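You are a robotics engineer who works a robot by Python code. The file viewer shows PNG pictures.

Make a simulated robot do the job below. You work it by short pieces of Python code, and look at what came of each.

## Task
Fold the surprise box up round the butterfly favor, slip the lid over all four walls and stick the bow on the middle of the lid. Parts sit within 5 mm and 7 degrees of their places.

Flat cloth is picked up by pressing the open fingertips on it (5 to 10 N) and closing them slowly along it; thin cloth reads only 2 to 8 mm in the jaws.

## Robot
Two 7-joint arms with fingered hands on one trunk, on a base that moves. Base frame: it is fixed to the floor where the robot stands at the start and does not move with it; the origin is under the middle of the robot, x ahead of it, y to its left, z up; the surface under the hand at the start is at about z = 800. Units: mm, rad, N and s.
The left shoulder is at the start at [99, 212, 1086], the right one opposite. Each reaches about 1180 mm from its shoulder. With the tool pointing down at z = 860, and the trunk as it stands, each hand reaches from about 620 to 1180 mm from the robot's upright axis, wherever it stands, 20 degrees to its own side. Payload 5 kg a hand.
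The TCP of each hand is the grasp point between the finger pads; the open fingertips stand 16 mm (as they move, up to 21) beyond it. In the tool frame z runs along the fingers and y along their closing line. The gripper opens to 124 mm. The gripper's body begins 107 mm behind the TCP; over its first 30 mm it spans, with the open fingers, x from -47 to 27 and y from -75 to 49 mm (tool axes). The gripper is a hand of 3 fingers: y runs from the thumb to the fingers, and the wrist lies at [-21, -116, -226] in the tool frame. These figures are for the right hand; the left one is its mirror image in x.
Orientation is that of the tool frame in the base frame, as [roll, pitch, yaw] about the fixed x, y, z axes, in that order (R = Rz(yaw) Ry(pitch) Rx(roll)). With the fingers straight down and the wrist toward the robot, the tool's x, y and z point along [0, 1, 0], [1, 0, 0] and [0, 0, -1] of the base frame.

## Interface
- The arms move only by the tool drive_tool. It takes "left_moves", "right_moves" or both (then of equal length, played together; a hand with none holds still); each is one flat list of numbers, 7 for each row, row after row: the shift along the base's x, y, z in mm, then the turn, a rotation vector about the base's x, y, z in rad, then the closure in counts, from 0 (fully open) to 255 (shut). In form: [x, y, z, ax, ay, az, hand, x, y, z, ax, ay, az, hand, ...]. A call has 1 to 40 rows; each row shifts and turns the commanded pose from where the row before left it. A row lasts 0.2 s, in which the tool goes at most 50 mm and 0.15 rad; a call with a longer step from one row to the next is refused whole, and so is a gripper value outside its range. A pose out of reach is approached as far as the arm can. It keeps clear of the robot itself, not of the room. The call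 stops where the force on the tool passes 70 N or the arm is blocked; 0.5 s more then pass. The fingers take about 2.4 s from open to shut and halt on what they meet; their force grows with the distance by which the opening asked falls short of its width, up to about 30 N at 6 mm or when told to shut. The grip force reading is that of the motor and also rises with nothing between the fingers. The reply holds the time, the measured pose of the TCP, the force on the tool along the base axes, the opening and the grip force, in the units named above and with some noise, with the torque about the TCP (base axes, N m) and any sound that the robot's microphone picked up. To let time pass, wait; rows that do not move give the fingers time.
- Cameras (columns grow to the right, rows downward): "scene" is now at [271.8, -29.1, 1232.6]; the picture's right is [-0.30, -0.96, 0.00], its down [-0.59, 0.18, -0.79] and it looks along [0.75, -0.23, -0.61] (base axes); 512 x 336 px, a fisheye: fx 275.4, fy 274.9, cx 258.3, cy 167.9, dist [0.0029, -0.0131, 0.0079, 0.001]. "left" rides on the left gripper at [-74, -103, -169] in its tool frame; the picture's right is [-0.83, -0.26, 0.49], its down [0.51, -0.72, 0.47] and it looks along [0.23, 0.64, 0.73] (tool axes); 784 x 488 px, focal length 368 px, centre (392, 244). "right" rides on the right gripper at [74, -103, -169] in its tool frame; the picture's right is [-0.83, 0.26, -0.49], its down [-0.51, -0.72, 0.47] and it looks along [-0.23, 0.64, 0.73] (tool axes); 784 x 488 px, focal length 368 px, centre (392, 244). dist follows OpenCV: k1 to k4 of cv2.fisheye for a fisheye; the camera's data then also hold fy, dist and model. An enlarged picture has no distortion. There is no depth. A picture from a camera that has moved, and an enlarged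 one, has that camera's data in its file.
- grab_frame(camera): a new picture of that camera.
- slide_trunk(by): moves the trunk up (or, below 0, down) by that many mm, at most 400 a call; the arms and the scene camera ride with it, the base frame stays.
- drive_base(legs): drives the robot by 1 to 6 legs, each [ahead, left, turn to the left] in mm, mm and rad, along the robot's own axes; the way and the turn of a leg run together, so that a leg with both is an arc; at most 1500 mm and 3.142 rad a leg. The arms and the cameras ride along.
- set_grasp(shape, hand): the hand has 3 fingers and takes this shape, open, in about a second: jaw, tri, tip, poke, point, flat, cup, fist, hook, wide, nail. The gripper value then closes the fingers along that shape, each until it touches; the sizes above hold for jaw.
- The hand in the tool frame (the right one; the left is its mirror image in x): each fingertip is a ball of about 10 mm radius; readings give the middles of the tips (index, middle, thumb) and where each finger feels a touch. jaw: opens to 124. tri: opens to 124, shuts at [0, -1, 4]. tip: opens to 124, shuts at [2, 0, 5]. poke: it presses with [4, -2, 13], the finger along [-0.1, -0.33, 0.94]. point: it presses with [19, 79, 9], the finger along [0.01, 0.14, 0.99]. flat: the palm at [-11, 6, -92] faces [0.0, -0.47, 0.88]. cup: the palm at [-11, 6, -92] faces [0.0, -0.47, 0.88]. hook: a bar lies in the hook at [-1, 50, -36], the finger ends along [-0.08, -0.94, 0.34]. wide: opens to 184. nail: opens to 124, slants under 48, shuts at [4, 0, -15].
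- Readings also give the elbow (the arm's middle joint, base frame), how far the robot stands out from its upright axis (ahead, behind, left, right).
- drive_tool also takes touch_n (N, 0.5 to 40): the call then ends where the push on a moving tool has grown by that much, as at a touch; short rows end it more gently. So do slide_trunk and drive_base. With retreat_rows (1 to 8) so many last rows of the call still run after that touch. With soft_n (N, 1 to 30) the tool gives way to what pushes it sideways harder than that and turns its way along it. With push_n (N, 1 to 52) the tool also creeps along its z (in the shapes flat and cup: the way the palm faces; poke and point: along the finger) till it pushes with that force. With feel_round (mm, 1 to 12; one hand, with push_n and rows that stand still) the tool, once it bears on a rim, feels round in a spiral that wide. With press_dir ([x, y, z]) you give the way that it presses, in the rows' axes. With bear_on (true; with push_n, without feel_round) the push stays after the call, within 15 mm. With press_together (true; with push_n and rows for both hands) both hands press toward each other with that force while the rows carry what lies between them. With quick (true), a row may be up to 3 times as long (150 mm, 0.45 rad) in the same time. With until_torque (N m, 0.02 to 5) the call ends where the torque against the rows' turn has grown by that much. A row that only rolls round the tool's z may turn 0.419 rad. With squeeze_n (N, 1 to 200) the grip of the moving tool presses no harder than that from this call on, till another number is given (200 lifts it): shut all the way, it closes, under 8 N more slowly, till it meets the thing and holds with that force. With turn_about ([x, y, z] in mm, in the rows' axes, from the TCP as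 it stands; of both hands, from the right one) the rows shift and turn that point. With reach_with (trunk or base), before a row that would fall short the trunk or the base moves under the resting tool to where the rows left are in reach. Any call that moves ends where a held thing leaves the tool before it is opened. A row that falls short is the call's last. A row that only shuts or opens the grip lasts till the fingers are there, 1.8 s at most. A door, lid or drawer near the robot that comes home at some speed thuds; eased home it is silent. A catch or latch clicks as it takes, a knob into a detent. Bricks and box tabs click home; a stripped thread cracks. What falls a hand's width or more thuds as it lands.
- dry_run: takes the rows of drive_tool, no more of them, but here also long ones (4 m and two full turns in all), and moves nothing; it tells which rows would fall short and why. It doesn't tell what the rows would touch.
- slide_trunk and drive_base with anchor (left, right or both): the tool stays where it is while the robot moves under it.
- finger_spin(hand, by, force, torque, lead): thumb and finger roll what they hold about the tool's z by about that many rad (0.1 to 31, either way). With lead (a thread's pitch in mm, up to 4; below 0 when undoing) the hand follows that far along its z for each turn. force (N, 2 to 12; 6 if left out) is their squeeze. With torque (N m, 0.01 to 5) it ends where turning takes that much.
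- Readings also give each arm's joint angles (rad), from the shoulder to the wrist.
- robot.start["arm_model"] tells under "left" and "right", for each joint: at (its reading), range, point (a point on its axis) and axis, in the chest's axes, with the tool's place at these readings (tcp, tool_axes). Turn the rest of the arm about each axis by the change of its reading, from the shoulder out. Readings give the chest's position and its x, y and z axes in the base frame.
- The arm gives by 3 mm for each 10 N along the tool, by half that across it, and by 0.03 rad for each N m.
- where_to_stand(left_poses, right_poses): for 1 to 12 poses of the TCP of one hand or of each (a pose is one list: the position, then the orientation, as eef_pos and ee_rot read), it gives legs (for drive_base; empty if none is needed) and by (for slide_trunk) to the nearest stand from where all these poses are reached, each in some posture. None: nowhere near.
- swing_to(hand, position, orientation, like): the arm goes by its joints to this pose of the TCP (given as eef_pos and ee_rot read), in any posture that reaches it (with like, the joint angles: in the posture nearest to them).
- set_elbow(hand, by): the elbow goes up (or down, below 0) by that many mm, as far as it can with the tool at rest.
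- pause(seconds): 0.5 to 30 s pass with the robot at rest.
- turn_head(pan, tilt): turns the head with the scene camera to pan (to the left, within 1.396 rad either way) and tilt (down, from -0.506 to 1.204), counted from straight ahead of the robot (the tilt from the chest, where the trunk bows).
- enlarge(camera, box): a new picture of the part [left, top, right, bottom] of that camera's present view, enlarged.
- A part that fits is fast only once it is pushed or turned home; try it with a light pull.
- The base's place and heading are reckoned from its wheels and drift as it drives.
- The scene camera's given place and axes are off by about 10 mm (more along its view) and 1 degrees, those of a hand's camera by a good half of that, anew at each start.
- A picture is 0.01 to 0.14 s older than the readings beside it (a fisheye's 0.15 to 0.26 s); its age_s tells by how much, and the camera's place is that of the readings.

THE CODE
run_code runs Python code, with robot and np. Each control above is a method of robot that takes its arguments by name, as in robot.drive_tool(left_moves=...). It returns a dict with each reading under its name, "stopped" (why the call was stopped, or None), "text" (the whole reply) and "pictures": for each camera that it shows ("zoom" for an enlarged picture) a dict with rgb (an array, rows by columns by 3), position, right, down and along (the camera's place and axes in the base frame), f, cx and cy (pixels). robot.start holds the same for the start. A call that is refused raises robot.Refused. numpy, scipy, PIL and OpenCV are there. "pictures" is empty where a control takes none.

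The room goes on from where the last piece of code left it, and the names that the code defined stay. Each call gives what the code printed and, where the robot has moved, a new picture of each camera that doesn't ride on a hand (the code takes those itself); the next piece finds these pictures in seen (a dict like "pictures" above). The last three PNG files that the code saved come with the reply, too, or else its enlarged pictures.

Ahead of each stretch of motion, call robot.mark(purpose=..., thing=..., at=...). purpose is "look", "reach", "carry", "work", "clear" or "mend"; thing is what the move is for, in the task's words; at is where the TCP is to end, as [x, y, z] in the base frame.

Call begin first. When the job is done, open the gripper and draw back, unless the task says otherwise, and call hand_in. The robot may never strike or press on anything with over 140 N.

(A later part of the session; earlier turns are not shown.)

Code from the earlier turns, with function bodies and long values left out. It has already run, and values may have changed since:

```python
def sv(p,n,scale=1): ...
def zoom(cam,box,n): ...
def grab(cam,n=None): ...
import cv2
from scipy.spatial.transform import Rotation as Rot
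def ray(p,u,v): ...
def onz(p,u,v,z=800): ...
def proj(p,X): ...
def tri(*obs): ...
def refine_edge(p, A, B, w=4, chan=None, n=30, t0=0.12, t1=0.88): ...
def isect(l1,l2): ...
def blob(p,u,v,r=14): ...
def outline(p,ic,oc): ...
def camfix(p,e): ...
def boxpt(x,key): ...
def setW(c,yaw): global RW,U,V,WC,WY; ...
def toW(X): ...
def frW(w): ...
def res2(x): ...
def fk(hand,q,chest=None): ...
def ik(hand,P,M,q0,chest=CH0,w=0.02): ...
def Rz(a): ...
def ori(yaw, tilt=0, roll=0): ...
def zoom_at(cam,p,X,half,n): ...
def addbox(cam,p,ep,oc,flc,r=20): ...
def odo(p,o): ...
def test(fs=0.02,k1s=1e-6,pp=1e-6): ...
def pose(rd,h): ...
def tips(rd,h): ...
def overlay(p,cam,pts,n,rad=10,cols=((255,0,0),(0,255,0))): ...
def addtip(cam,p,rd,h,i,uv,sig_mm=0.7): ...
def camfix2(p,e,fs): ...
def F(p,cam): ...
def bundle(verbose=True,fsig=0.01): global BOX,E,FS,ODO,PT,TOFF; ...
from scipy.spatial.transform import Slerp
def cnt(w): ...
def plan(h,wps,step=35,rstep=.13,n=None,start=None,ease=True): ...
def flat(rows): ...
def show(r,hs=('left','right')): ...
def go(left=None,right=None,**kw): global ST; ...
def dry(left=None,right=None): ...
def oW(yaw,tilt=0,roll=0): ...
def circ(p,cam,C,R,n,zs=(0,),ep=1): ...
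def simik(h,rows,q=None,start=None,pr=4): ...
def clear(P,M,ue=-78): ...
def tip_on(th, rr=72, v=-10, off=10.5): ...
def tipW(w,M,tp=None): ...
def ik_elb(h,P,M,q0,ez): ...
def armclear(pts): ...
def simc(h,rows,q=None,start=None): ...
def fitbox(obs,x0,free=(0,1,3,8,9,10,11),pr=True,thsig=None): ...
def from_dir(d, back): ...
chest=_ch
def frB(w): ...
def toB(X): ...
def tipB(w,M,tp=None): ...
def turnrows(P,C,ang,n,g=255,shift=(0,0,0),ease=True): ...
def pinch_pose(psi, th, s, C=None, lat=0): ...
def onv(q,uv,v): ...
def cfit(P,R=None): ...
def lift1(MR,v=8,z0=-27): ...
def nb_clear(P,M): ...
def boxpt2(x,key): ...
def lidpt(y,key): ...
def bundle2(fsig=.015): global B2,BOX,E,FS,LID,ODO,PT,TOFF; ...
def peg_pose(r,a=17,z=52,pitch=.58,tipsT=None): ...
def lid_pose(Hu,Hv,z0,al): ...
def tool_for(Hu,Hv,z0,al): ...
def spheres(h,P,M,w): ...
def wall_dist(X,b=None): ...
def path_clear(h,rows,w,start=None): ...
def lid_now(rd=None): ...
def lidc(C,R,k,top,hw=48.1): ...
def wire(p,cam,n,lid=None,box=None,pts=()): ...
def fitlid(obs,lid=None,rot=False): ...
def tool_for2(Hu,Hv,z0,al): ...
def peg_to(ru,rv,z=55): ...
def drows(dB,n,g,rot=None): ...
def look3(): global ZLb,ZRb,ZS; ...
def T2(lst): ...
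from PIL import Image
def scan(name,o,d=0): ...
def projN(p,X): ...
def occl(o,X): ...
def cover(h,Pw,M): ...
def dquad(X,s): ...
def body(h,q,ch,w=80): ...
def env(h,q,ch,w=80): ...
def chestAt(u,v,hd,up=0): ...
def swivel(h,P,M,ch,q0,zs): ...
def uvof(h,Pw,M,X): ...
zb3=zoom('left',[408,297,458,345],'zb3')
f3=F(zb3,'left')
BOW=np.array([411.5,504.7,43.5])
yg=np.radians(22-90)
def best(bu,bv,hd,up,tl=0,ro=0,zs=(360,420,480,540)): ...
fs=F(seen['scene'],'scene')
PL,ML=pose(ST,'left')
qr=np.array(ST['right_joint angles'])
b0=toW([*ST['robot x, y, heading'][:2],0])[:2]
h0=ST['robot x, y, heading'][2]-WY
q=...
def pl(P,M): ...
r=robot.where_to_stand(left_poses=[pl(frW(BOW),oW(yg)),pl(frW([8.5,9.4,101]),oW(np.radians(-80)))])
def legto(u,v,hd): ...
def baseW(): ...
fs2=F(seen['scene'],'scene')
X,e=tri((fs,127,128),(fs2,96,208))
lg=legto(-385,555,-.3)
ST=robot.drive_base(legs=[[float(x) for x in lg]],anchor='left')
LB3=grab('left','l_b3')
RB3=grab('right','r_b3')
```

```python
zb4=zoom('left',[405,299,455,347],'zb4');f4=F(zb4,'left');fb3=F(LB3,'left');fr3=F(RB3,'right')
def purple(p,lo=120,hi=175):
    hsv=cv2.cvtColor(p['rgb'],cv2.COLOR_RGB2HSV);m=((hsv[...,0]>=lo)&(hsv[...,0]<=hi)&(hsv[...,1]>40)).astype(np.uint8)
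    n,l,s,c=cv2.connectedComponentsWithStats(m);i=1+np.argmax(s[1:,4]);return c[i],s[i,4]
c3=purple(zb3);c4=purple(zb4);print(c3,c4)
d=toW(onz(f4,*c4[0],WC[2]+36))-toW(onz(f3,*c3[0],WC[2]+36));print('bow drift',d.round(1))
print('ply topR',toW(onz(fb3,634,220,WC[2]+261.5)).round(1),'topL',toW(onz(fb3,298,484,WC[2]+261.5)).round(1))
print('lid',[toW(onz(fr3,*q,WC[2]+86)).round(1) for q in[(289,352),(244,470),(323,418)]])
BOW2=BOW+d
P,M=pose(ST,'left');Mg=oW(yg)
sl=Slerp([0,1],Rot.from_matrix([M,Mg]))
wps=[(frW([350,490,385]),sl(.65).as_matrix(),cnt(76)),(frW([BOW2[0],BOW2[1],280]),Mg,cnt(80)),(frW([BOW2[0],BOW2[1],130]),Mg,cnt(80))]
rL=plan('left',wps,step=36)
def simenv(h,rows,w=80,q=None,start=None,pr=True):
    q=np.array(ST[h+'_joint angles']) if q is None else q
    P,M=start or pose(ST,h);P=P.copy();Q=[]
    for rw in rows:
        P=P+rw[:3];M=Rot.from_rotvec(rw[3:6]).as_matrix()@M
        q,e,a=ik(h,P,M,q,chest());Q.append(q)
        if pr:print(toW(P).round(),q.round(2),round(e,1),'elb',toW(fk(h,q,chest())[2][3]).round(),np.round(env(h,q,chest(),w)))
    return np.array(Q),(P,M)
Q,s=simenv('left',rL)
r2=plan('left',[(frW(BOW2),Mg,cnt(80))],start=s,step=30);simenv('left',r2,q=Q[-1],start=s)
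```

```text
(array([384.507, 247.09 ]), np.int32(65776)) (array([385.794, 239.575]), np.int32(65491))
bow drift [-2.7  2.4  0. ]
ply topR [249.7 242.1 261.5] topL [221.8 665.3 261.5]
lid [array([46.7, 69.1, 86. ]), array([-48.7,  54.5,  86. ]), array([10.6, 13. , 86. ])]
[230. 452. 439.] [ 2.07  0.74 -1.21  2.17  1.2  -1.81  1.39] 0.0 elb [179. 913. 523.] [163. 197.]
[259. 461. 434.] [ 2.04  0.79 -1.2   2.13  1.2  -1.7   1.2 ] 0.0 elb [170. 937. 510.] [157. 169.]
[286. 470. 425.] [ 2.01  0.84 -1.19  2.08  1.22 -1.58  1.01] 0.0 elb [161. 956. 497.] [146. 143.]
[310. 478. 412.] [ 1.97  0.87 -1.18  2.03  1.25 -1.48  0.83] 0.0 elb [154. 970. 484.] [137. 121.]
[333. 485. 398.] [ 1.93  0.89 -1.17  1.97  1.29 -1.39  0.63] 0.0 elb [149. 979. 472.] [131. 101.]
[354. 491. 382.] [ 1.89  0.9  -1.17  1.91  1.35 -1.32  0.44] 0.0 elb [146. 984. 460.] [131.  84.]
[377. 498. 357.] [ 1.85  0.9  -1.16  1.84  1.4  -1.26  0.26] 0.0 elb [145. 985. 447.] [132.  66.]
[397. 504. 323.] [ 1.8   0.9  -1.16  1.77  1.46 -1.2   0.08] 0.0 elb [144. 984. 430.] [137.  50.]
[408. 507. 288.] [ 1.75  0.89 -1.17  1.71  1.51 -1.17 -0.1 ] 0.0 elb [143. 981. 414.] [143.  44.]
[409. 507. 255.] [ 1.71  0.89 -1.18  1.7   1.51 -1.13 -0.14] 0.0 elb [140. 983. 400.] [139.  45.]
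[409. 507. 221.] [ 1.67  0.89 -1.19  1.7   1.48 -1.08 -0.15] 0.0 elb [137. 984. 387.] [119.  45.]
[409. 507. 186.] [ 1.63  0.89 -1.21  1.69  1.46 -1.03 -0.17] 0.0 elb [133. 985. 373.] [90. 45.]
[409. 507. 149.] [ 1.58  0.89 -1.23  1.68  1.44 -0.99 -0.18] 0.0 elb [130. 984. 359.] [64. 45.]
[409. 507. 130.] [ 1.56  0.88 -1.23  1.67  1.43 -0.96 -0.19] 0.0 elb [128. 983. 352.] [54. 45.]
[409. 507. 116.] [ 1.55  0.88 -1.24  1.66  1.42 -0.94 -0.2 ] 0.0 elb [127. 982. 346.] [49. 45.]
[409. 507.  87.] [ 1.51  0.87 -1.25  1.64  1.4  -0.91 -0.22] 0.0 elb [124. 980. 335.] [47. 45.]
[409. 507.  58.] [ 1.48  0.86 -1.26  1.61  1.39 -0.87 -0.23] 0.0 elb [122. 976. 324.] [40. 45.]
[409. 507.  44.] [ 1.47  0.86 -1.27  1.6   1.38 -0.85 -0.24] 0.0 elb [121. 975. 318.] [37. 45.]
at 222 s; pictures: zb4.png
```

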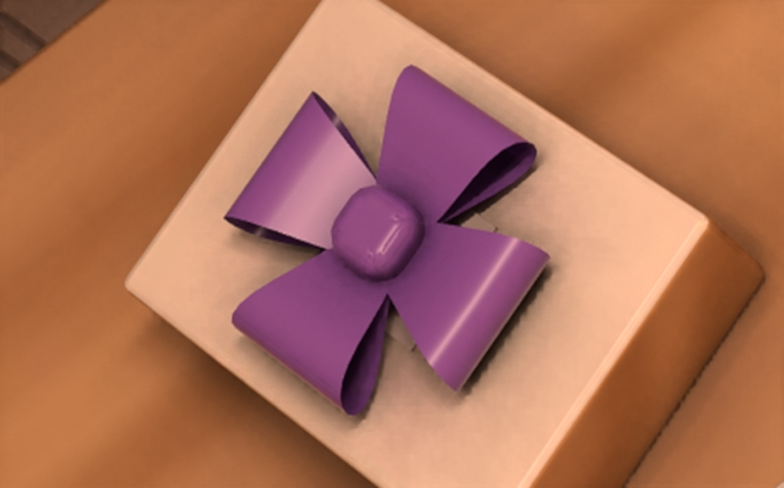

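```python
LID=np.array([8.5,13,86.])
qL,e,a=ik('left',frW(LID+[0,0,15]),oW(np.radians(-80)),Q[-1],chest());print('left at lid',qL.round(2),e,toW(fk('left',qL,chest())[2][3]).round())
for Pw,y in[((-150,-100,150),.2),((-130,-130,170),.3),((-170,-80,140),0),((-120,-150,150),.45),((-180,-60,140),-.1)]:
    rows=plan('right',[(frW(Pw),oW(y),None)],n=len(rL))
    c,e,Qr=simc('right',rows)
    A,ra=body('left',qL,chest());B,rb=body('right',Qr[-1],chest(),114)
    print(Pw,y,min(c),e,Qr[-1].round(2),toW(fk('right',Qr[-1],chest())[2][3]).round(),uvof('right',Pw,oW(y),[(8.5,13,86),(47,69,86),(63,-26,86),(-30,-43,86),(8.5,13,130)])[0].tolist(),round((np.linalg.norm(A[:,None]-B[None],axis=2)-ra[:,None]-rb[None]).min()))
```

```text
left at lid [ 1.5  -0.06 -1.42  1.63  0.77 -1.19  0.54] 4.0790012673881414e-08 [122. 554. 260.]
(-150, -100, 150) 0.2 456 4.9 [ 0.11  2.4  -0.85  2.14 -2.   -0.49 -2.64] [-373.  -30.  788.] [[344.0, 143.0], [320.0, 90.0], [399.0, 146.0], [371.0, 204.0], [364.0, 109.0]] 60
(-130, -130, 170) 0.3 444 11.4 [ 0.03  2.46 -0.82  2.03 -2.13 -0.63 -2.51] [-333.  -21.  795.] [[320.0, 149.0], [304.0, 98.0], [378.0, 157.0], [338.0, 208.0], [337.0, 116.0]] 62
(-170, -80, 140) 0 479 0.0 [ 0.46  2.24 -0.99  2.26 -1.78 -0.16 -2.84] [-496.  -45.  751.] [[336.0, 127.0], [299.0, 72.0], [387.0, 122.0], [375.0, 186.0], [356.0, 90.0]] 74
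(-120, -150, 150) 0.45 407 13.3 [-0.1   2.45 -0.77  1.92 -2.21 -0.74 -2.54] [-297.  -35.  770.] [[337.0, 131.0], [329.0, 83.0], [396.0, 148.0], [346.0, 189.0], [356.0, 96.0]] 63
(-180, -60, 140) -0.1 503 0.0 [ 1.07  2.11 -1.32  2.34 -1.95  0.23 -2.74] [-633.  -40.  654.] [[338.0, 127.0], [296.0, 72.0], [385.0, 117.0], [382.0, 184.0], [358.0, 90.0]] 80
at 222 s; pictures: none, as the robot has not moved
```

```python
dry(rL,None)
robot.mark(purpose='reach',thing='bow',at=[float(x) for x in frW(BOW2)])
go(left=rL)
print(np.round(env('left',np.array(ST['left_joint angles']),chest())))
LB4=grab('left','l_b4')
u,v=proj(F(LB4,'left'),frW([BOW2[0],BOW2[1],36]));print(u,v)
zb5=zoom('left',[int(u-75),int(v-65),int(u+75),int(v+65)],'zb5')
```

```text
every row is in reach
left fingertips at the last pose, as now bent (base frame): [[1285.0, 52.0, 929.0], [1310.0, 53.0, 929.0], [1295.0, 142.0, 930.0]]
t 225.7 stopped None
left W [407.704 508.457 132.268] rot [3.14, -0.004, -0.009] F [-0.8, -0.2, 0.0] M [0.0, -0.02, 0.01] w 79.1 g 0.1 elbowW [130.782 986.202 366.768] q [1.616, 0.901, -1.307, 1.676, 1.449, -0.927, -0.18]
   tips [[-8.3, 48.5, 4.8], [16.2, 48.7, 5.6], [0.3, -49.7, 4.2]] W [[418.3, 460.4, 127.5], [441.1, 469.4, 126.8], [389.3, 554.6, 128.0]]
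  > left joints allow a turn about the tool's z of: [2.793, -2.967]
  > stops so far: 1
[53. 46.]
438.3771572272404 350.88542708576665
at 226 s; pictures: scene, l_b4.png, zb5.png
```

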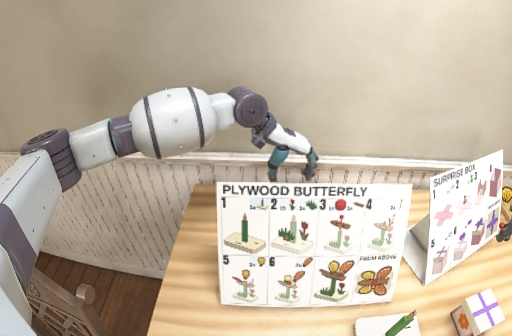

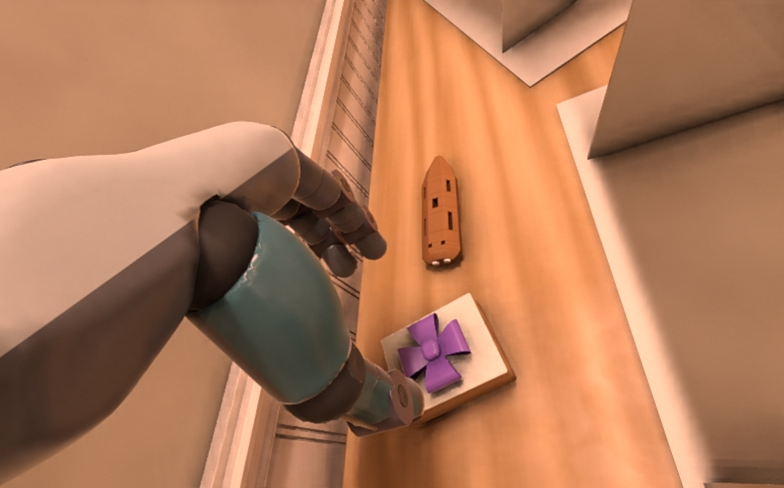

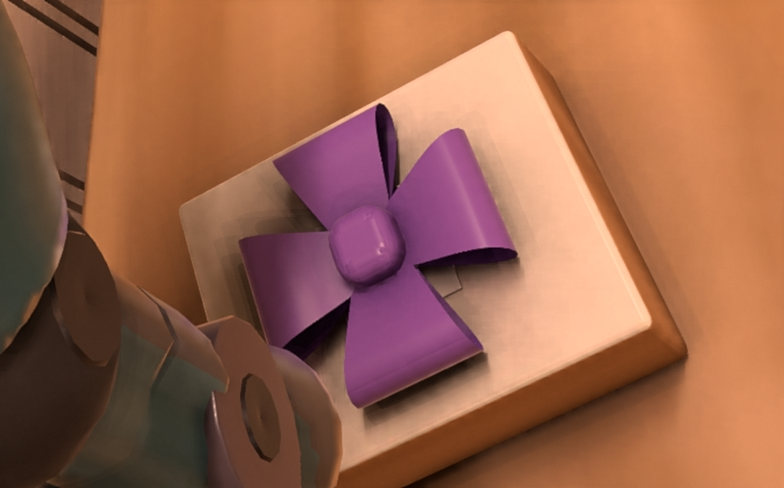

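```python
f5=F(zb5,'left');fb4=F(LB4,'left')
for nm,a,b in[('B',(707,218),(510,31)),("B'",(764,277),(553,78)),('near+v',(458,391),(518,256)),('far-v',(313,92),(239,240)),('knot',(373,229),(362,240)),('pad+v',(414,345),(461,289)),('right+u',(411,65),(274,160)),('left-u',(356,408),(485,351)),('near-v',(549,257),(462,131))]:
    X,e=tri((f4,*a),(f5,*b));print(nm,toW(X).round(1),e)
print('bottom corners',[toW(onz(f5,*q,801.5)).round(1) for q in[(553,78),(688,356)]])
for z in(26,28,30):
    Qb=np.array([toW(onz(f5,*q,WC[2]+z)) for q in[(179,208),(510,31),(651,327)]]);print(z,Qb.round(1).tolist(),((Qb[0]+Qb[2])/2).round(1),np.linalg.norm(Qb[0]-Qb[1]).round(1),np.linalg.norm(Qb[2]-Qb[1]).round(1),np.degrees(np.arctan2(*(Qb[0]-Qb[1])[1::-1])).round(1))
Image.fromarray(zoom('left',[393,308,475,398],'zb6')['rgb']).resize((1568,976),Image.LANCZOS).save('zb6.png')
```

```text
B [384.2 458.6  25.5] [1.5, 1.5]
B' [383.6 459.3  -3.9] [1.8, 1.8]
near+v [381.7 509.8  31.8] [1.9, 1.9]
far-v [441.2 505.   40.2] [1.9, 1.9]
knot [411.3 507.2  41.3] [2.1, 2.1]
pad+v [396.4 514.2  25.6] [1.7, 1.7]
right+u [434.8 487.3  38.4] [1.8, 1.8]
left-u [389.9 527.5  31. ] [1.4, 1.4]
near-v [391.6 484.   34.4] [2.4, 2.4]
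bottom corners [array([384.6, 459.5,  -1.2]), array([359.4, 522.6,  -1.2])]
26 [[468.7, 492.1, 26.0], [385.6, 458.2, 26.0], [359.9, 522.3, 26.0]] [414.3 507.2  26. ] 89.7 69.1 22.2
28 [[467.4, 492.7, 28.0], [385.0, 459.0, 28.0], [359.4, 522.7, 28.0]] [413.4 507.7  28. ] 89.0 68.6 22.2
30 [[466.1, 493.3, 30.0], [384.3, 459.9, 30.0], [358.9, 523.1, 30.0]] [412.5 508.2  30. ] 88.4 68.1 22.2
at 226 s; pictures: zb6.png
```

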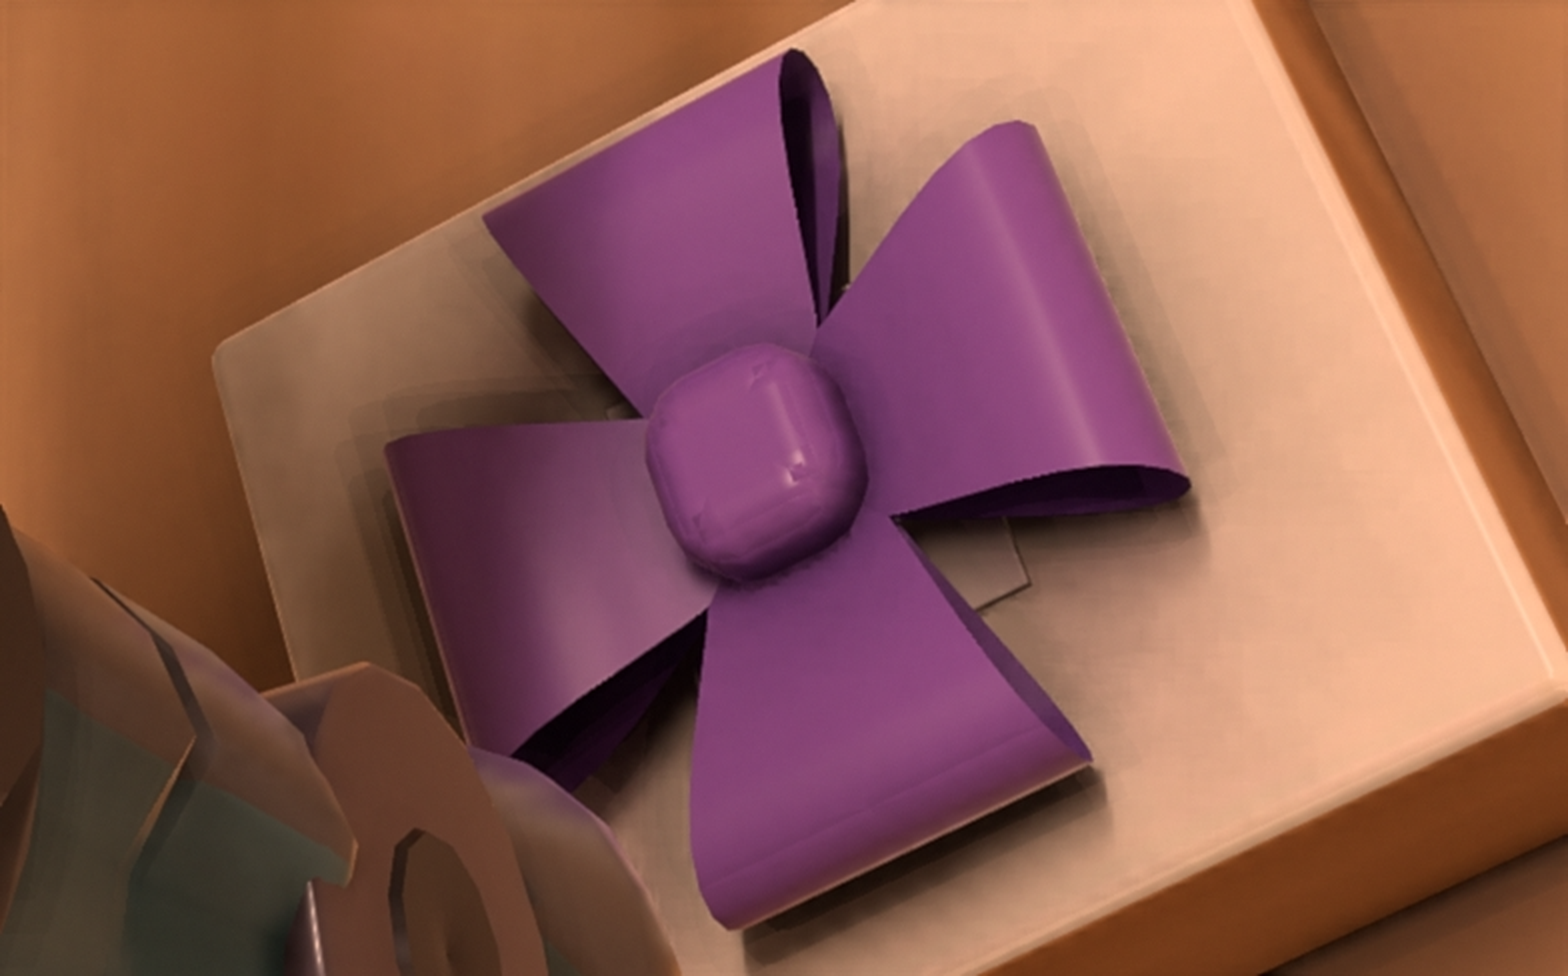

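```python
for z in(33,35,37):
    c=[toW(onz(f5,*q,WC[2]+z)) for q in[(518,256),(239,240),(274,160),(485,351)]];print(z,np.mean(c,0).round(1))
Bc=np.array([413.4,507.3,43.]);Mg=oW(np.radians(22.2-90))
tg=frW(Bc)-Mg@np.array([3,-.5,0])
rows=plan('left',[(tg,Mg,cnt(76))],step=22)
simenv('left',rows)
go(left=rows)
print(np.round(env('left',np.array(ST['left_joint angles']),chest())),'target',toW(tg))
LB5=grab('left','l_b5');zb7=zoom('left',[320,200,470,400],'zb7')
```

```text
33 [415.3 506.1  33. ]
35 [414.4 506.6  35. ]
37 [413.4 507.2  37. ]
[408. 508. 123.] [ 1.61  0.9  -1.31  1.67  1.44 -0.92 -0.18] 0.0 elb [129. 986. 364.] [50. 45.]
[409. 508. 105.] [ 1.59  0.89 -1.32  1.66  1.43 -0.89 -0.19] 0.0 elb [129. 984. 357.] [46. 45.]
[409. 507.  88.] [ 1.57  0.88 -1.33  1.64  1.43 -0.87 -0.2 ] 0.0 elb [128. 981. 350.] [47. 44.]
[410. 507.  70.] [ 1.55  0.87 -1.33  1.62  1.42 -0.85 -0.21] 0.0 elb [127. 979. 343.] [47. 43.]
[411. 506.  52.] [ 1.53  0.86 -1.34  1.6   1.41 -0.83 -0.23] 0.0 elb [127. 975. 335.] [41. 43.]
[411. 506.  43.] [ 1.52  0.86 -1.34  1.59  1.41 -0.82 -0.23] 0.0 elb [127. 974. 332.] [39. 42.]
t 227.4 stopped None
left W [410.827 506.941  42.368] rot [-3.138, 0.007, -0.009] F [-0.3, 0.1, -0.1] M [-0.01, 0.05, 0.0] w 76.4 g 0.0 elbowW [125.966 972.279 330.568] q [1.511, 0.857, -1.333, 1.588, 1.419, -0.826, -0.243]
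   tips [[-9.1, 48.0, 4.4], [15.6, 48.0, 5.0], [-0.5, -48.2, 4.6]] W [[420.4, 459.0, 37.9], [443.3, 468.3, 37.1], [392.2, 551.4, 37.9]]
  > left joints allow a turn about the tool's z of: [2.793, -2.967]
  > stops so far: 1
[40. 43.] target [410.811 505.704  43.   ]
at 227 s; pictures: scene, l_b5.png, zb7.png
```

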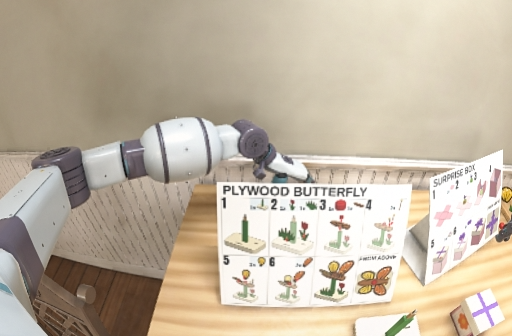

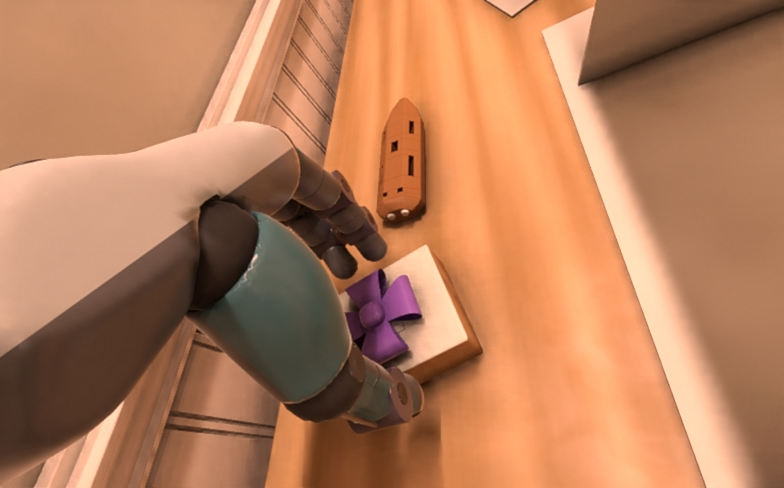

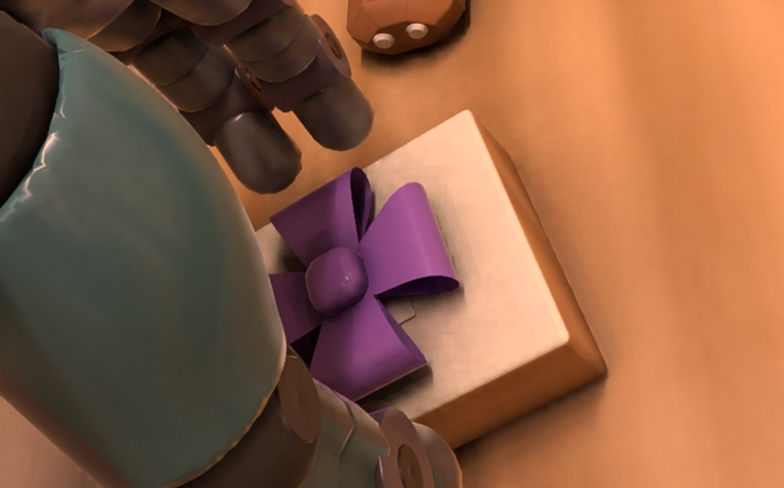

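```python
f7=F(zb7,'left');P,M=pose(ST,'left')
T=lambda X:(M.T@(X-P)).round(1)
for nm,a,b in[('B',(510,31),(469,110)),('C',(651,327),(569,341)),("C'",(688,356),(608,372)),('near+v',(518,256),(459,285)),('knot',(362,240),(333,279)),('pad+v',(461,289),(414,316)),('right+u',(274,160),(270,218)),('left-u',(485,351),(427,364))]:
    X,e=tri((f5,*a),(f7,*b));print(nm,toW(X).round(1),T(X),e)
for t in ST['left_fingertips']: print(t,proj(f7,P+M@np.array(t)).round())
print('ball radius px',10*f7['f']/np.linalg.norm(P+M@np.array(ST['left_fingertips'][0])-f7['position']))
for z in(33,35,37):print(z,[T(onz(f7,*q,WC[2]+z)).tolist() for q in[(270,218),(427,364),(459,285)]])
```

```text
B [384.8 459.9  29.5] [-41.8  33.8  13.1] [0.4, 0.4]
C [357.1 524.8  38. ] [-43.  -36.8   4.8] [0.2, 0.2]
C' [355.6 526.   16.8] [-43.8 -38.3  26. ] [0.1, 0.1]
near+v [380.6 511.7  41.2] [-26.2 -15.8   1.4] [0.2, 0.2]
knot [413.2 507.2  42.3] [2.3 0.7 0.1] [0.3, 0.3]
pad+v [393.9 516.3  36.7] [-12.1 -15.    5.8] [0.1, 0.1]
right+u [434.7 488.6  42.6] [15.2 26.  -0.4] [0.3, 0.3]
left-u [387.  529.1  42.6] [-13.7 -29.5  -0. ] [0.1, 0.1]
[-9.1, 48.0, 4.4] [338. 117.]
[15.6, 48.0, 5.0] [267. 162.]
[-0.5, -48.2, 4.6] [409. 481.]
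ball radius px 36.57071936294407
33 [[20.7, 33.4, 9.1], [-10.1, -25.1, 9.5], [-23.5, -11.5, 9.6]]
35 [[19.6, 31.8, 7.1], [-10.9, -26.0, 7.5], [-24.1, -12.5, 7.6]]
37 [[18.5, 30.2, 5.1], [-11.6, -26.9, 5.5], [-24.7, -13.6, 5.6]]
at 227 s; pictures: none, as the robot has not moved
```

```python
go(left=np.array([[0,0,0,0,0,0,255]],float),squeeze_n=5)
print(ST.get('left_touch'),ST['left_mean force'] if 'left_mean force' in ST else None)
zb8=zoom('left',[320,200,470,400],'zb8')
```

```text
t 228.9 stopped None
left W [410.742 506.364  42.168] rot [-3.138, 0.007, -0.009] F [-0.1, -1.2, -0.6] M [-0.04, -0.01, -0.01] w 53.0 g 5.1 elbowW [125.966 972.279 330.568] q [1.511, 0.857, -1.333, 1.588, 1.417, -0.824, -0.243]
   tips [[-9.7, 35.3, 4.9], [15.7, 37.3, 5.7], [0.0, -36.9, 2.6]] W [[415.0, 470.0, 37.2], [439.3, 477.7, 36.2], [396.8, 540.6, 39.7]]
  > left_touch: [[-9.1, 27.0, 6.0], [21.5, 33.7, 15.0], [0.5, -27.6, 4.7]]
  > left joints allow a turn about the tool's z of: [2.793, -2.967]
  > stops so far: 1
[[-9.1, 27.0, 6.0], [21.5, 33.7, 15.0], [0.5, -27.6, 4.7]] [-0.03, -0.56, 0.25]
at 229 s; pictures: scene, zb8.png
```

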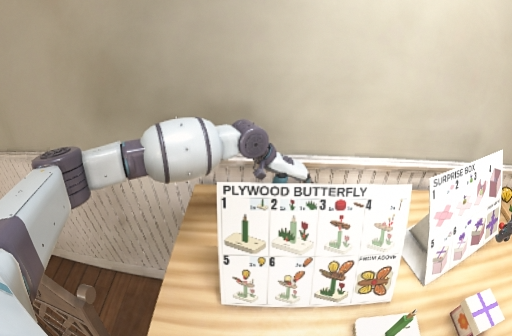

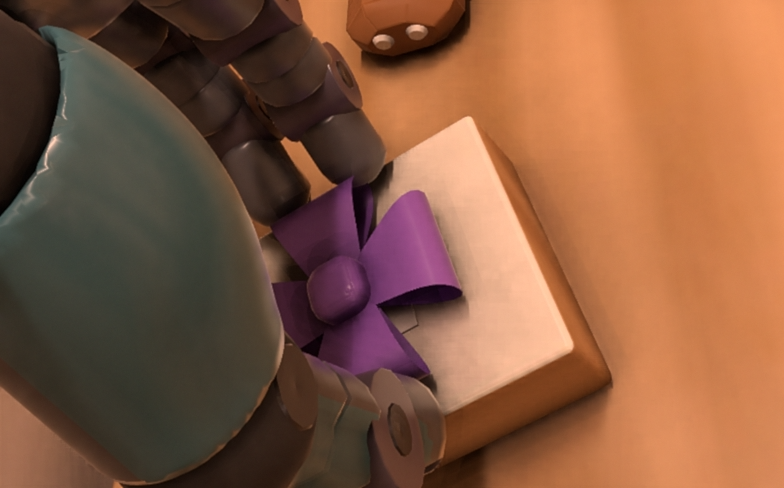

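```python
robot.mark(purpose='carry',thing='bow',at=[float(x) for x in frW(LID+[0,0,16])])
rows=np.array([[0,0,dz,0,0,0,255] for dz in(1,1.5,2,2.5,4,5,6)],float)
go(left=rows)
zb9=zoom('left',[320,200,500,420],'zb9')
```

```text
t 230.7 stopped None
left W [410.496 506.695  65.568] rot [-3.138, 0.007, -0.009] F [0.1, 0.3, 0.3] M [-0.02, 0.0, -0.01] w 51.7 g 5.5 elbowW [127.743 975.294 343.368] q [1.553, 0.871, -1.344, 1.613, 1.433, -0.846, -0.225]
   tips [[-9.7, 35.3, 4.9], [15.5, 34.8, 4.2], [-0.2, -36.8, 4.2]] W [[414.8, 470.3, 60.6], [437.9, 480.3, 61.1], [396.4, 540.7, 61.5]]
  > left_touch: [[-9.4, 26.6, 5.9], [15.6, 26.9, 6.0], [0.0, -29.2, 4.6]]
  > left joints allow a turn about the tool's z of: [2.793, -2.967]
  > stops so far: 1
at 231 s; pictures: scene, zb9.png
```

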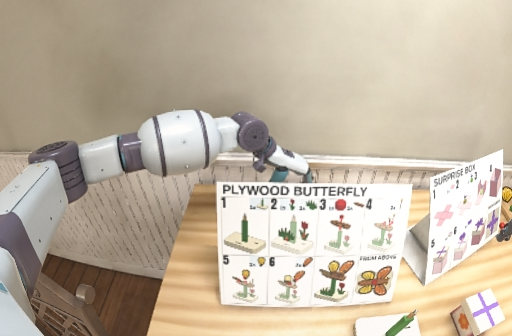

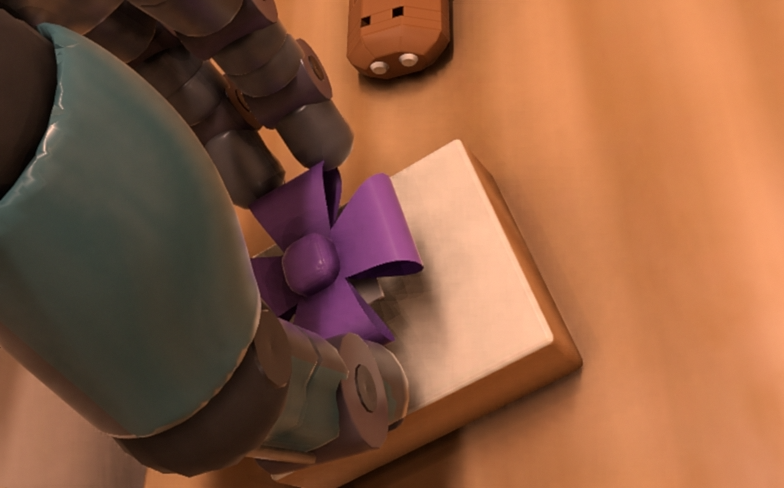

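```python
P,M=pose(ST,'left')
rUp=plan('left',[(frW([405,505,250]),M,255),(frW([360,475,345]),oW(np.radians(-78)),255)],step=40)
Q,s=simenv('left',rUp,52)
qr=np.array(ST['right_joint angles'])
for bu,bv,hd in[(-600,300,-.25),(-600,250,-.1),(-620,230,-.1),(-640,300,-.15),(-660,260,-.05)]:
    ch=chestAt(bu,bv,hd);Pr,Mr,pr=fk('right',qr,ch);Pl,Ml,_=fk('left',Q[-1],ch)
    Mp=oW(np.radians(-80));qL,e,a=ik('left',frW(LID+[0,0,15]),Mp,Q[-1],ch)
    A,ra=body('left',qL,ch);B,rb=body('right',qr,ch,114)
    print((bu,bv,hd),'R',toW(Pr).round(),'L',toW(Pl).round(),'yawL',round(np.degrees(np.arctan2(*(RW.T@Ml[:,1])[1::-1]))),qL.round(2),toW(fk('left',qL,ch)[2][3]).round(),uvof('right',toW(Pr),Mr,[(8.5,13,86),(63,-26,86),(-30,-43,86),(8.5,13,130)])[0].tolist(),round((np.linalg.norm(A[:,None]-B[None],axis=2)-ra[:,None]-rb[None]).min()))
```

```text
[410. 507.  85.] [ 1.58  0.88 -1.34  1.63  1.44 -0.87 -0.21] 0.0 elb [130. 979. 351.] [50. 44.]
[410. 507. 124.] [ 1.62  0.89 -1.32  1.66  1.46 -0.92 -0.19] 0.0 elb [132. 983. 366.] [54. 45.]
[409. 507. 161.] [ 1.66  0.9  -1.3   1.68  1.48 -0.97 -0.17] 0.0 elb [134. 985. 380.] [73. 46.]
[408. 506. 197.] [ 1.7   0.9  -1.29  1.69  1.51 -1.01 -0.16] 0.0 elb [137. 986. 394.] [100.  47.]
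[406. 505. 232.] [ 1.74  0.91 -1.27  1.7   1.53 -1.06 -0.14] 0.0 elb [139. 986. 408.] [129.  49.]
[402. 504. 266.] [ 1.78  0.9  -1.25  1.7   1.57 -1.11 -0.16] 0.0 elb [142. 984. 420.] [139.  52.]
[389. 495. 299.] [ 1.81  0.89 -1.23  1.72  1.61 -1.15 -0.19] 0.0 elb [147. 979. 432.] [136.  63.]
[370. 482. 330.] [ 1.85  0.87 -1.22  1.74  1.65 -1.2  -0.2 ] 0.0 elb [152. 972. 443.] [129.  76.]
[360. 475. 345.] [ 1.87  0.86 -1.21  1.75  1.67 -1.22 -0.21] 0.0 elb [155. 968. 449.] [128.  83.]
(-600, 300, -0.25) R [-163. -183.  260.] L [148. 256. 345.] yawL -75 [ 1.58  0.47 -1.39  1.79  1.13 -1.    0.15] [-46. 570. 308.] [[235.0, 154.0], [289.0, 151.0], [257.0, 204.0], [242.0, 126.0]] 155
(-600, 250, -0.1) R [ -96. -162.  260.] L [146. 318. 345.] yawL -67 [ 1.6   0.4  -1.42  1.77  1.19 -0.99  0.05] [-82. 564. 309.] [[241.0, 196.0], [300.0, 196.0], [255.0, 252.0], [249.0, 170.0]] 101
(-620, 230, -0.1) R [-116. -182.  260.] L [126. 298. 345.] yawL -67 [ 1.61  0.43 -1.41  1.75  1.24 -0.98 -0.01] [-104.  559.  314.] [[240.0, 175.0], [298.0, 177.0], [254.0, 228.0], [249.0, 148.0]] 125
(-640, 300, -0.15) R [-157. -137.  260.] L [109. 331. 345.] yawL -70 [ 1.63  0.34 -1.42  1.62  1.23 -0.97  0.01] [-98. 560. 319.] [[286.0, 184.0], [336.0, 183.0], [304.0, 234.0], [297.0, 160.0]] 118
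(-660, 260, -0.05) R [-136. -126.  260.] L [ 82. 366. 345.] yawL -64 [ 1.64  0.29 -1.43  1.57  1.31 -0.96 -0.11] [-141.  548.  323.] [[299.0, 202.0], [350.0, 204.0], [312.0, 254.0], [311.0, 179.0]] 97
at 231 s; pictures: none, as the robot has not moved
```

```python
go(left=rUp)
assert ST['stopped'] is None and 48<ST['left_gripper_width']<56
lg=legto(-610,290,-.22);print(lg)
ST=robot.drive_base(legs=[[float(x) for x in lg]]);show(ST,['left','right']);print(baseW())
LC=grab('left','l_c');RC=grab('right','r_c')
```

```text
t 232.9 stopped None
left W [360.41  474.021 344.268] rot [3.137, 0.002, -0.181] F [0.6, -0.1, -0.8] M [0.02, 0.04, 0.01] w 51.5 g 5.5 elbowW [153.996 969.224 446.268] q [1.854, 0.864, -1.194, 1.749, 1.663, -1.222, -0.202]
   tips [[-9.7, 35.3, 4.9], [15.5, 34.8, 4.2], [-0.2, -36.8, 4.2]] W [[358.4, 437.4, 339.5], [382.9, 443.3, 340.2], [352.4, 509.9, 339.9]]
  > left_touch: [[-8.5, 26.3, 5.8], [15.0, 26.7, 6.2], [0.2, -27.9, 4.8]]
  > left joints allow a turn about the tool's z of: [2.618, -3.491]
  > stops so far: 1
[-150.453 -310.575    0.074]
t 236.0 stopped None
left W [137.161 270.625 345.768] rot [3.137, -0.003, -0.108] F [-0.2, -0.3, 0.3] M [0.03, -0.02, 0.0] w 51.5 g 5.0 elbowW [-101.1    746.06   445.068] q [1.854, 0.864, -1.194, 1.751, 1.662, -1.22, -0.202]
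   tips [[-9.7, 35.3, 4.9], [15.5, 34.8, 4.2], [-0.2, -36.8, 4.2]] W [[137.9, 234.0, 341.0], [161.9, 241.6, 341.8], [126.6, 305.9, 341.4]]
right W [-160.685 -179.645  260.668] rot [3.136, -0.002, 1.308] F [-0.4, -0.4, 0.3] M [0.03, -0.06, 0.0] w 114.1 g 0.0 elbowW [-674.766 -399.773  484.968] q [1.131, 1.593, -0.703, 2.321, -1.822, 0.976, -2.674]
   tips [[9.1, 68.8, 3.8], [-15.6, 70.0, 5.4], [0.3, -71.1, 1.8]] W [[-93.7, -161.6, 257.3], [-89.2, -185.9, 255.6], [-231.2, -188.7, 258.5]]
  > left_touch: [[-8.7, 27.3, 6.0], [15.9, 26.7, 5.3], [0.0, -29.1, 5.4]]
  > stops so far: 1
(array([-612.2,  291.9]), np.float64(-0.219))
at 236 s; pictures: scene, l_c.png, r_c.png
```

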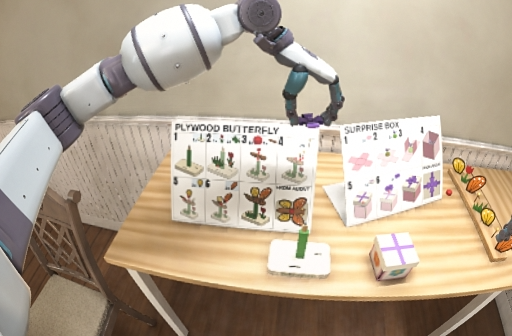

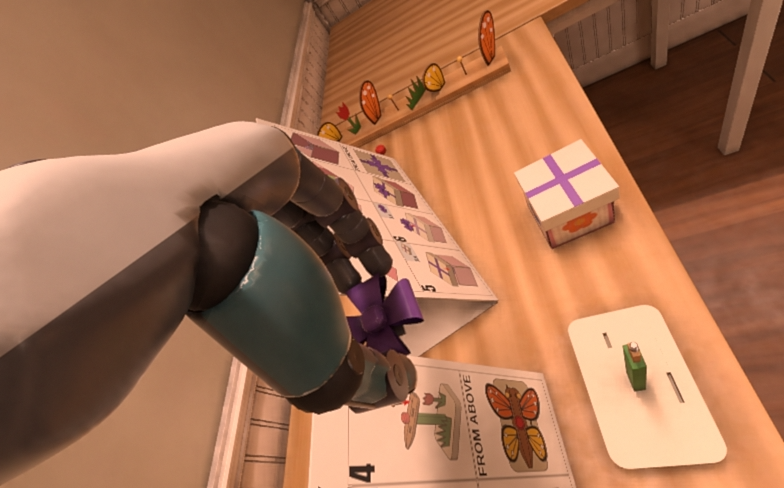

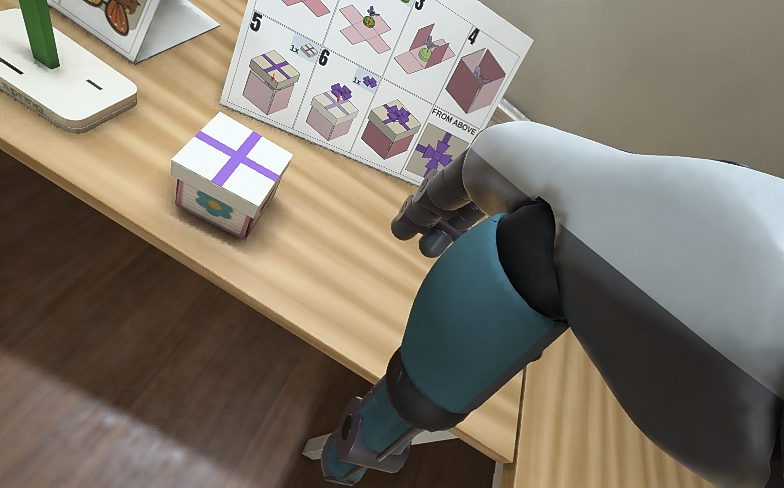

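```python
zlc=zoom('left',[500,128,635,255],'zlc');zrc=zoom('right',[160,103,305,245],'zrc');zsb=zoom('scene',[285,100,340,140],'zsb')
zlb=zoom('left',[335,255,440,375],'zlb')
Image.fromarray(np.hstack([zlb['rgb'],cv2.resize(zsb['rgb'],(744,488))])).save('bow_in_hand.png');sv(zlc,'zlc');sv(zrc,'zrc');print(zsb['rgb'].shape)
```

```text
(512, 512, 3)
at 236 s; pictures: bow_in_hand.png, zlc.png, zrc.png
```

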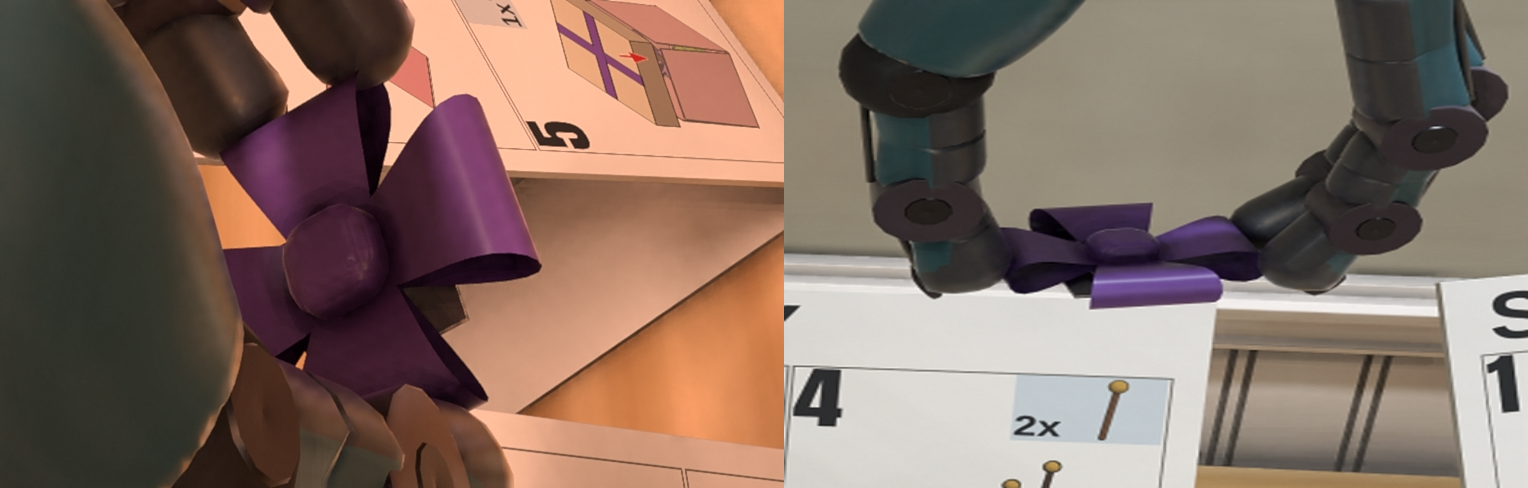

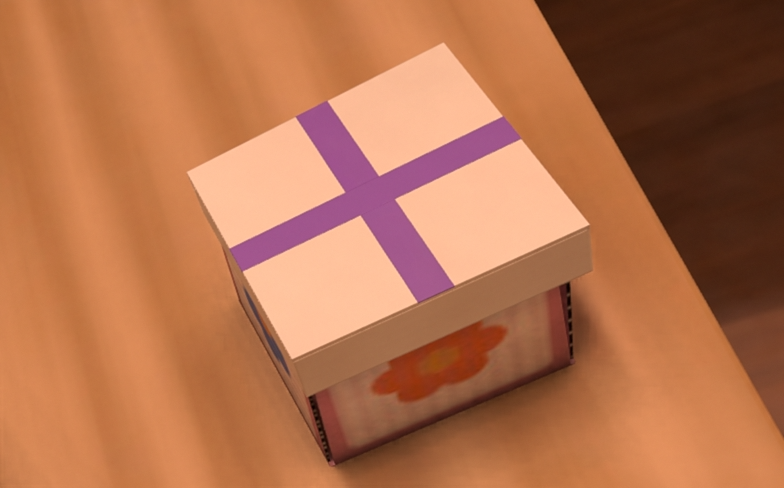

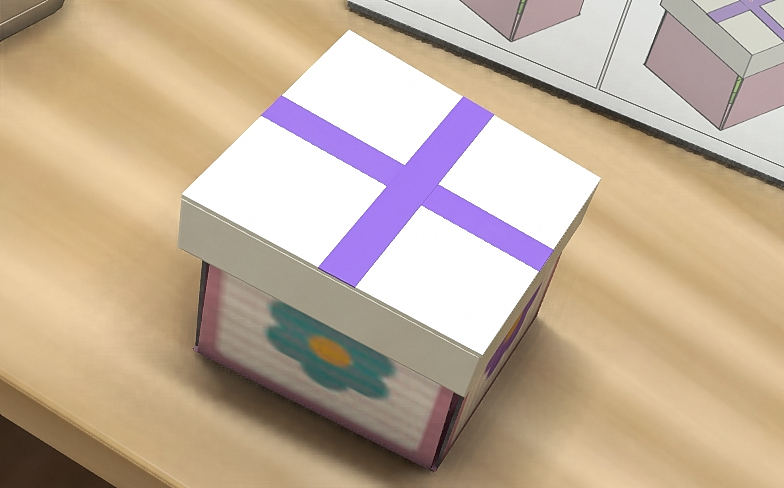

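```python
fl=F(zlc,'left');fr=F(zrc,'right')
cs={'farleft':((294,358),(350,30)),'nearleft':((589,224),(183,194)),'nearright':((444,43),(479,354)),'farright':((187,173),(600,178)),'centre':((371,195),(413,185))}
Xs=[]
for k,(a,b) in cs.items():
    X,e=tri((fl,*a),(fr,*b));Xs.append(toW(X));print(k,toW(X).round(1),e)
Xs=np.array(Xs);d=Xs[0]-Xs[1]+Xs[3]-Xs[2];d2=Xs[0]-Xs[3]+Xs[1]-Xs[2];print(Xs[:4].mean(0),np.degrees(np.arctan2(d[1],d[0])),np.degrees(np.arctan2(d2[1],d2[0]))-90)
for f_,i in((fl,0),(fr,1)):
    Y=np.array([toW(onz(f_,*v[i],WC[2]+86)) for v in cs.values()]);d=Y[0]-Y[1]+Y[3]-Y[2];d2=Y[0]-Y[3]+Y[1]-Y[2];print(Y[4].round(1),np.degrees(np.arctan2(d[1],d[0])).round(1),(np.degrees(np.arctan2(d2[1],d2[0]))-90).round(1),np.linalg.norm(d)/2,np.linalg.norm(d2)/2)
P,M=pose(ST,'left');T=lambda X:(M.T@(X-P)).round(1)
fh=F(zlb,'left');fsb=F(zsb,'scene');s_=lambda x,y:((x-784)*512/744,y*512/488)
for nm,a,b in[('knot',(330,257),(1121,236)),('near+v',(541,265),(1091,306)),('pad',(467,319),(1075,297))]:
    X,e=tri((fh,*a),(fsb,*s_(*b)));print(nm,T(X),e)
for zt in(5,7,9):
    z=P[2]-zt;c=[T(onz(fh,*q,z)) for q in[(221,155),(488,402),(541,265),(472,96)]];d=c[3]-c[2]
    print(zt,np.array(c).tolist(),((c[0]+c[1])/2).round(1),np.degrees(np.arctan2(d[0],d[1])).round(1))
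```

```text
farleft [48.4 69.7 85. ] [0.5, 0.5]
nearleft [-46.5  52.5  84.7] [0.1, 0.1]
nearright [-29.9 -42.   84.9] [0.2, 0.2]
farright [ 65.9 -25.2  84.7] [0.0, 0.0]
centre [ 9.3 13.5 85.1] [0.2, 0.2]
[ 9.473 13.741 84.834] 10.129826774750763 10.159475339676533
[ 9.2 14.4 86. ] 10.3 10.3 96.44624677922003 96.27658085329166
[ 8.8 13.1 86. ] 10.1 9.9 96.8401874951108 95.68089850280552
knot [ 3.2 -1.5 -1.2] [0.0, 0.0]
near+v [-22.6 -13.2   8.9] [0.4, 0.4]
pad [ -7.9 -12.5  14. ] [0.4, 0.4]
5 [[20.5, 29.1, 5.2], [-10.6, -28.6, 4.8], [-23.8, -14.8, 4.9], [-22.7, 14.7, 5.0]] [5.  0.2 5. ] 2.1
7 [[21.6, 30.7, 7.2], [-9.8, -27.7, 6.8], [-23.2, -13.8, 6.9], [-22.1, 16.1, 7.0]] [5.9 1.5 7. ] 2.1
9 [[22.7, 32.2, 9.2], [-9.1, -26.8, 8.8], [-22.6, -12.7, 8.9], [-21.5, 17.5, 9.0]] [6.8 2.7 9. ] 2.1
at 236 s; pictures: none, as the robot has not moved
```

```python
LID=np.array([9.4,13.7,85.]);Mp=oW(np.radians(-81.9));BT=np.array([4.7,-.6,15.])
PT=frW(LID)-Mp@BT;print(toW(PT))
rows=plan('left',[(frW([45,75,245]),Mp,255),(PT+[0,0,80],Mp,255),(PT+[0,0,18],Mp,255)],step=34)
Q,s=simenv('left',rows,52)
print([round(min(np.linalg.norm(c-[1,256,min(165,c[2])])-r-15 for c,r in zip(*body('left',q,chest(),52)))) for q in Q])
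robot.mark(purpose='carry',thing='bow',at=[float(x) for x in PT])
go(left=rows)
zld=zoom('left',[320,235,490,415],'zld');zrd=zoom('right',[165,85,305,215],'zrd')
S9=grab('scene','s9');zsd=zoom('scene',[368,210,422,268],'zsd');sv(zld,'zld');sv(zrd,'zrd')
```

```text
[  4.831  12.444 100.   ]
[131. 255. 341.] [ 1.85  0.85 -1.2   1.77  1.65 -1.21 -0.18] 0.0 elb [-99. 739. 445.] [112. 328.]
[118. 225. 331.] [ 1.85  0.81 -1.22  1.78  1.62 -1.19 -0.15] 0.0 elb [-89. 722. 441.] [125. 339.]
[106. 195. 319.] [ 1.84  0.76 -1.23  1.79  1.59 -1.18 -0.12] 0.0 elb [-80. 704. 435.] [140. 350.]
[ 93. 168. 305.] [ 1.83  0.72 -1.25  1.8   1.56 -1.16 -0.09] 0.0 elb [-72. 686. 429.] [150. 361.]
[ 80. 141. 290.] [ 1.82  0.68 -1.27  1.81  1.53 -1.14 -0.06] 0.0 elb [-65. 668. 422.] [162. 372.]
[ 67. 115. 274.] [ 1.8   0.64 -1.29  1.81  1.5  -1.13 -0.04] 0.0 elb [-58. 649. 415.] [174. 383.]
[ 54.  91. 257.] [ 1.79  0.6  -1.31  1.81  1.46 -1.11 -0.02] 0.0 elb [-53. 631. 406.] [186. 395.]
[ 40.  67. 239.] [ 1.77  0.56 -1.33  1.81  1.42 -1.09  0.01] 0.0 elb [-49. 612. 397.] [195. 408.]
[ 23.  39. 219.] [ 1.76  0.51 -1.35  1.81  1.36 -1.07  0.06] 0.0 elb [-45. 590. 387.] [208. 426.]
[  8.  17. 196.] [ 1.73  0.47 -1.38  1.8   1.31 -1.05  0.1 ] 0.0 elb [-44. 572. 374.] [215. 441.]
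[  5.  12. 170.] [ 1.7   0.46 -1.4   1.8   1.27 -1.03  0.11] 0.0 elb [-47. 568. 360.] [207. 445.]
[  5.  12. 136.] [ 1.67  0.46 -1.42  1.78  1.24 -0.99  0.1 ] 0.0 elb [-51. 568. 344.] [192. 445.]
[  5.  12. 118.] [ 1.65  0.46 -1.43  1.77  1.22 -0.97  0.09] 0.0 elb [-54. 568. 334.] [183. 445.]
[188, 170, 156, 144, 137, 136, 139, 148, 160, 151, 130, 104, 90]
t 239.1 stopped None
left W [  8.432  13.008 117.268] rot [3.137, 0.002, -0.251] F [-0.1, 0.1, -0.6] M [0.02, -0.02, -0.02] w 51.5 g 5.3 elbowW [-52.939 569.611 334.868] q [1.646, 0.457, -1.435, 1.759, 1.225, -0.963, 0.084]
   tips [[-9.7, 35.3, 4.9], [15.5, 34.8, 4.2], [-0.2, -36.8, 4.2]] W [[3.9, -23.3, 112.5], [28.8, -19.2, 113.2], [3.0, 49.4, 112.9]]
  > left_touch: [[-10.0, 27.2, 6.8], [15.5, 26.9, 6.2], [-0.3, -29.3, 5.5]]
  > left joints allow a turn about the tool's z of: [2.967, -2.793]
  > stops so far: 1
at 239 s; pictures: scene, zsd.png, zld.png, zrd.png
```

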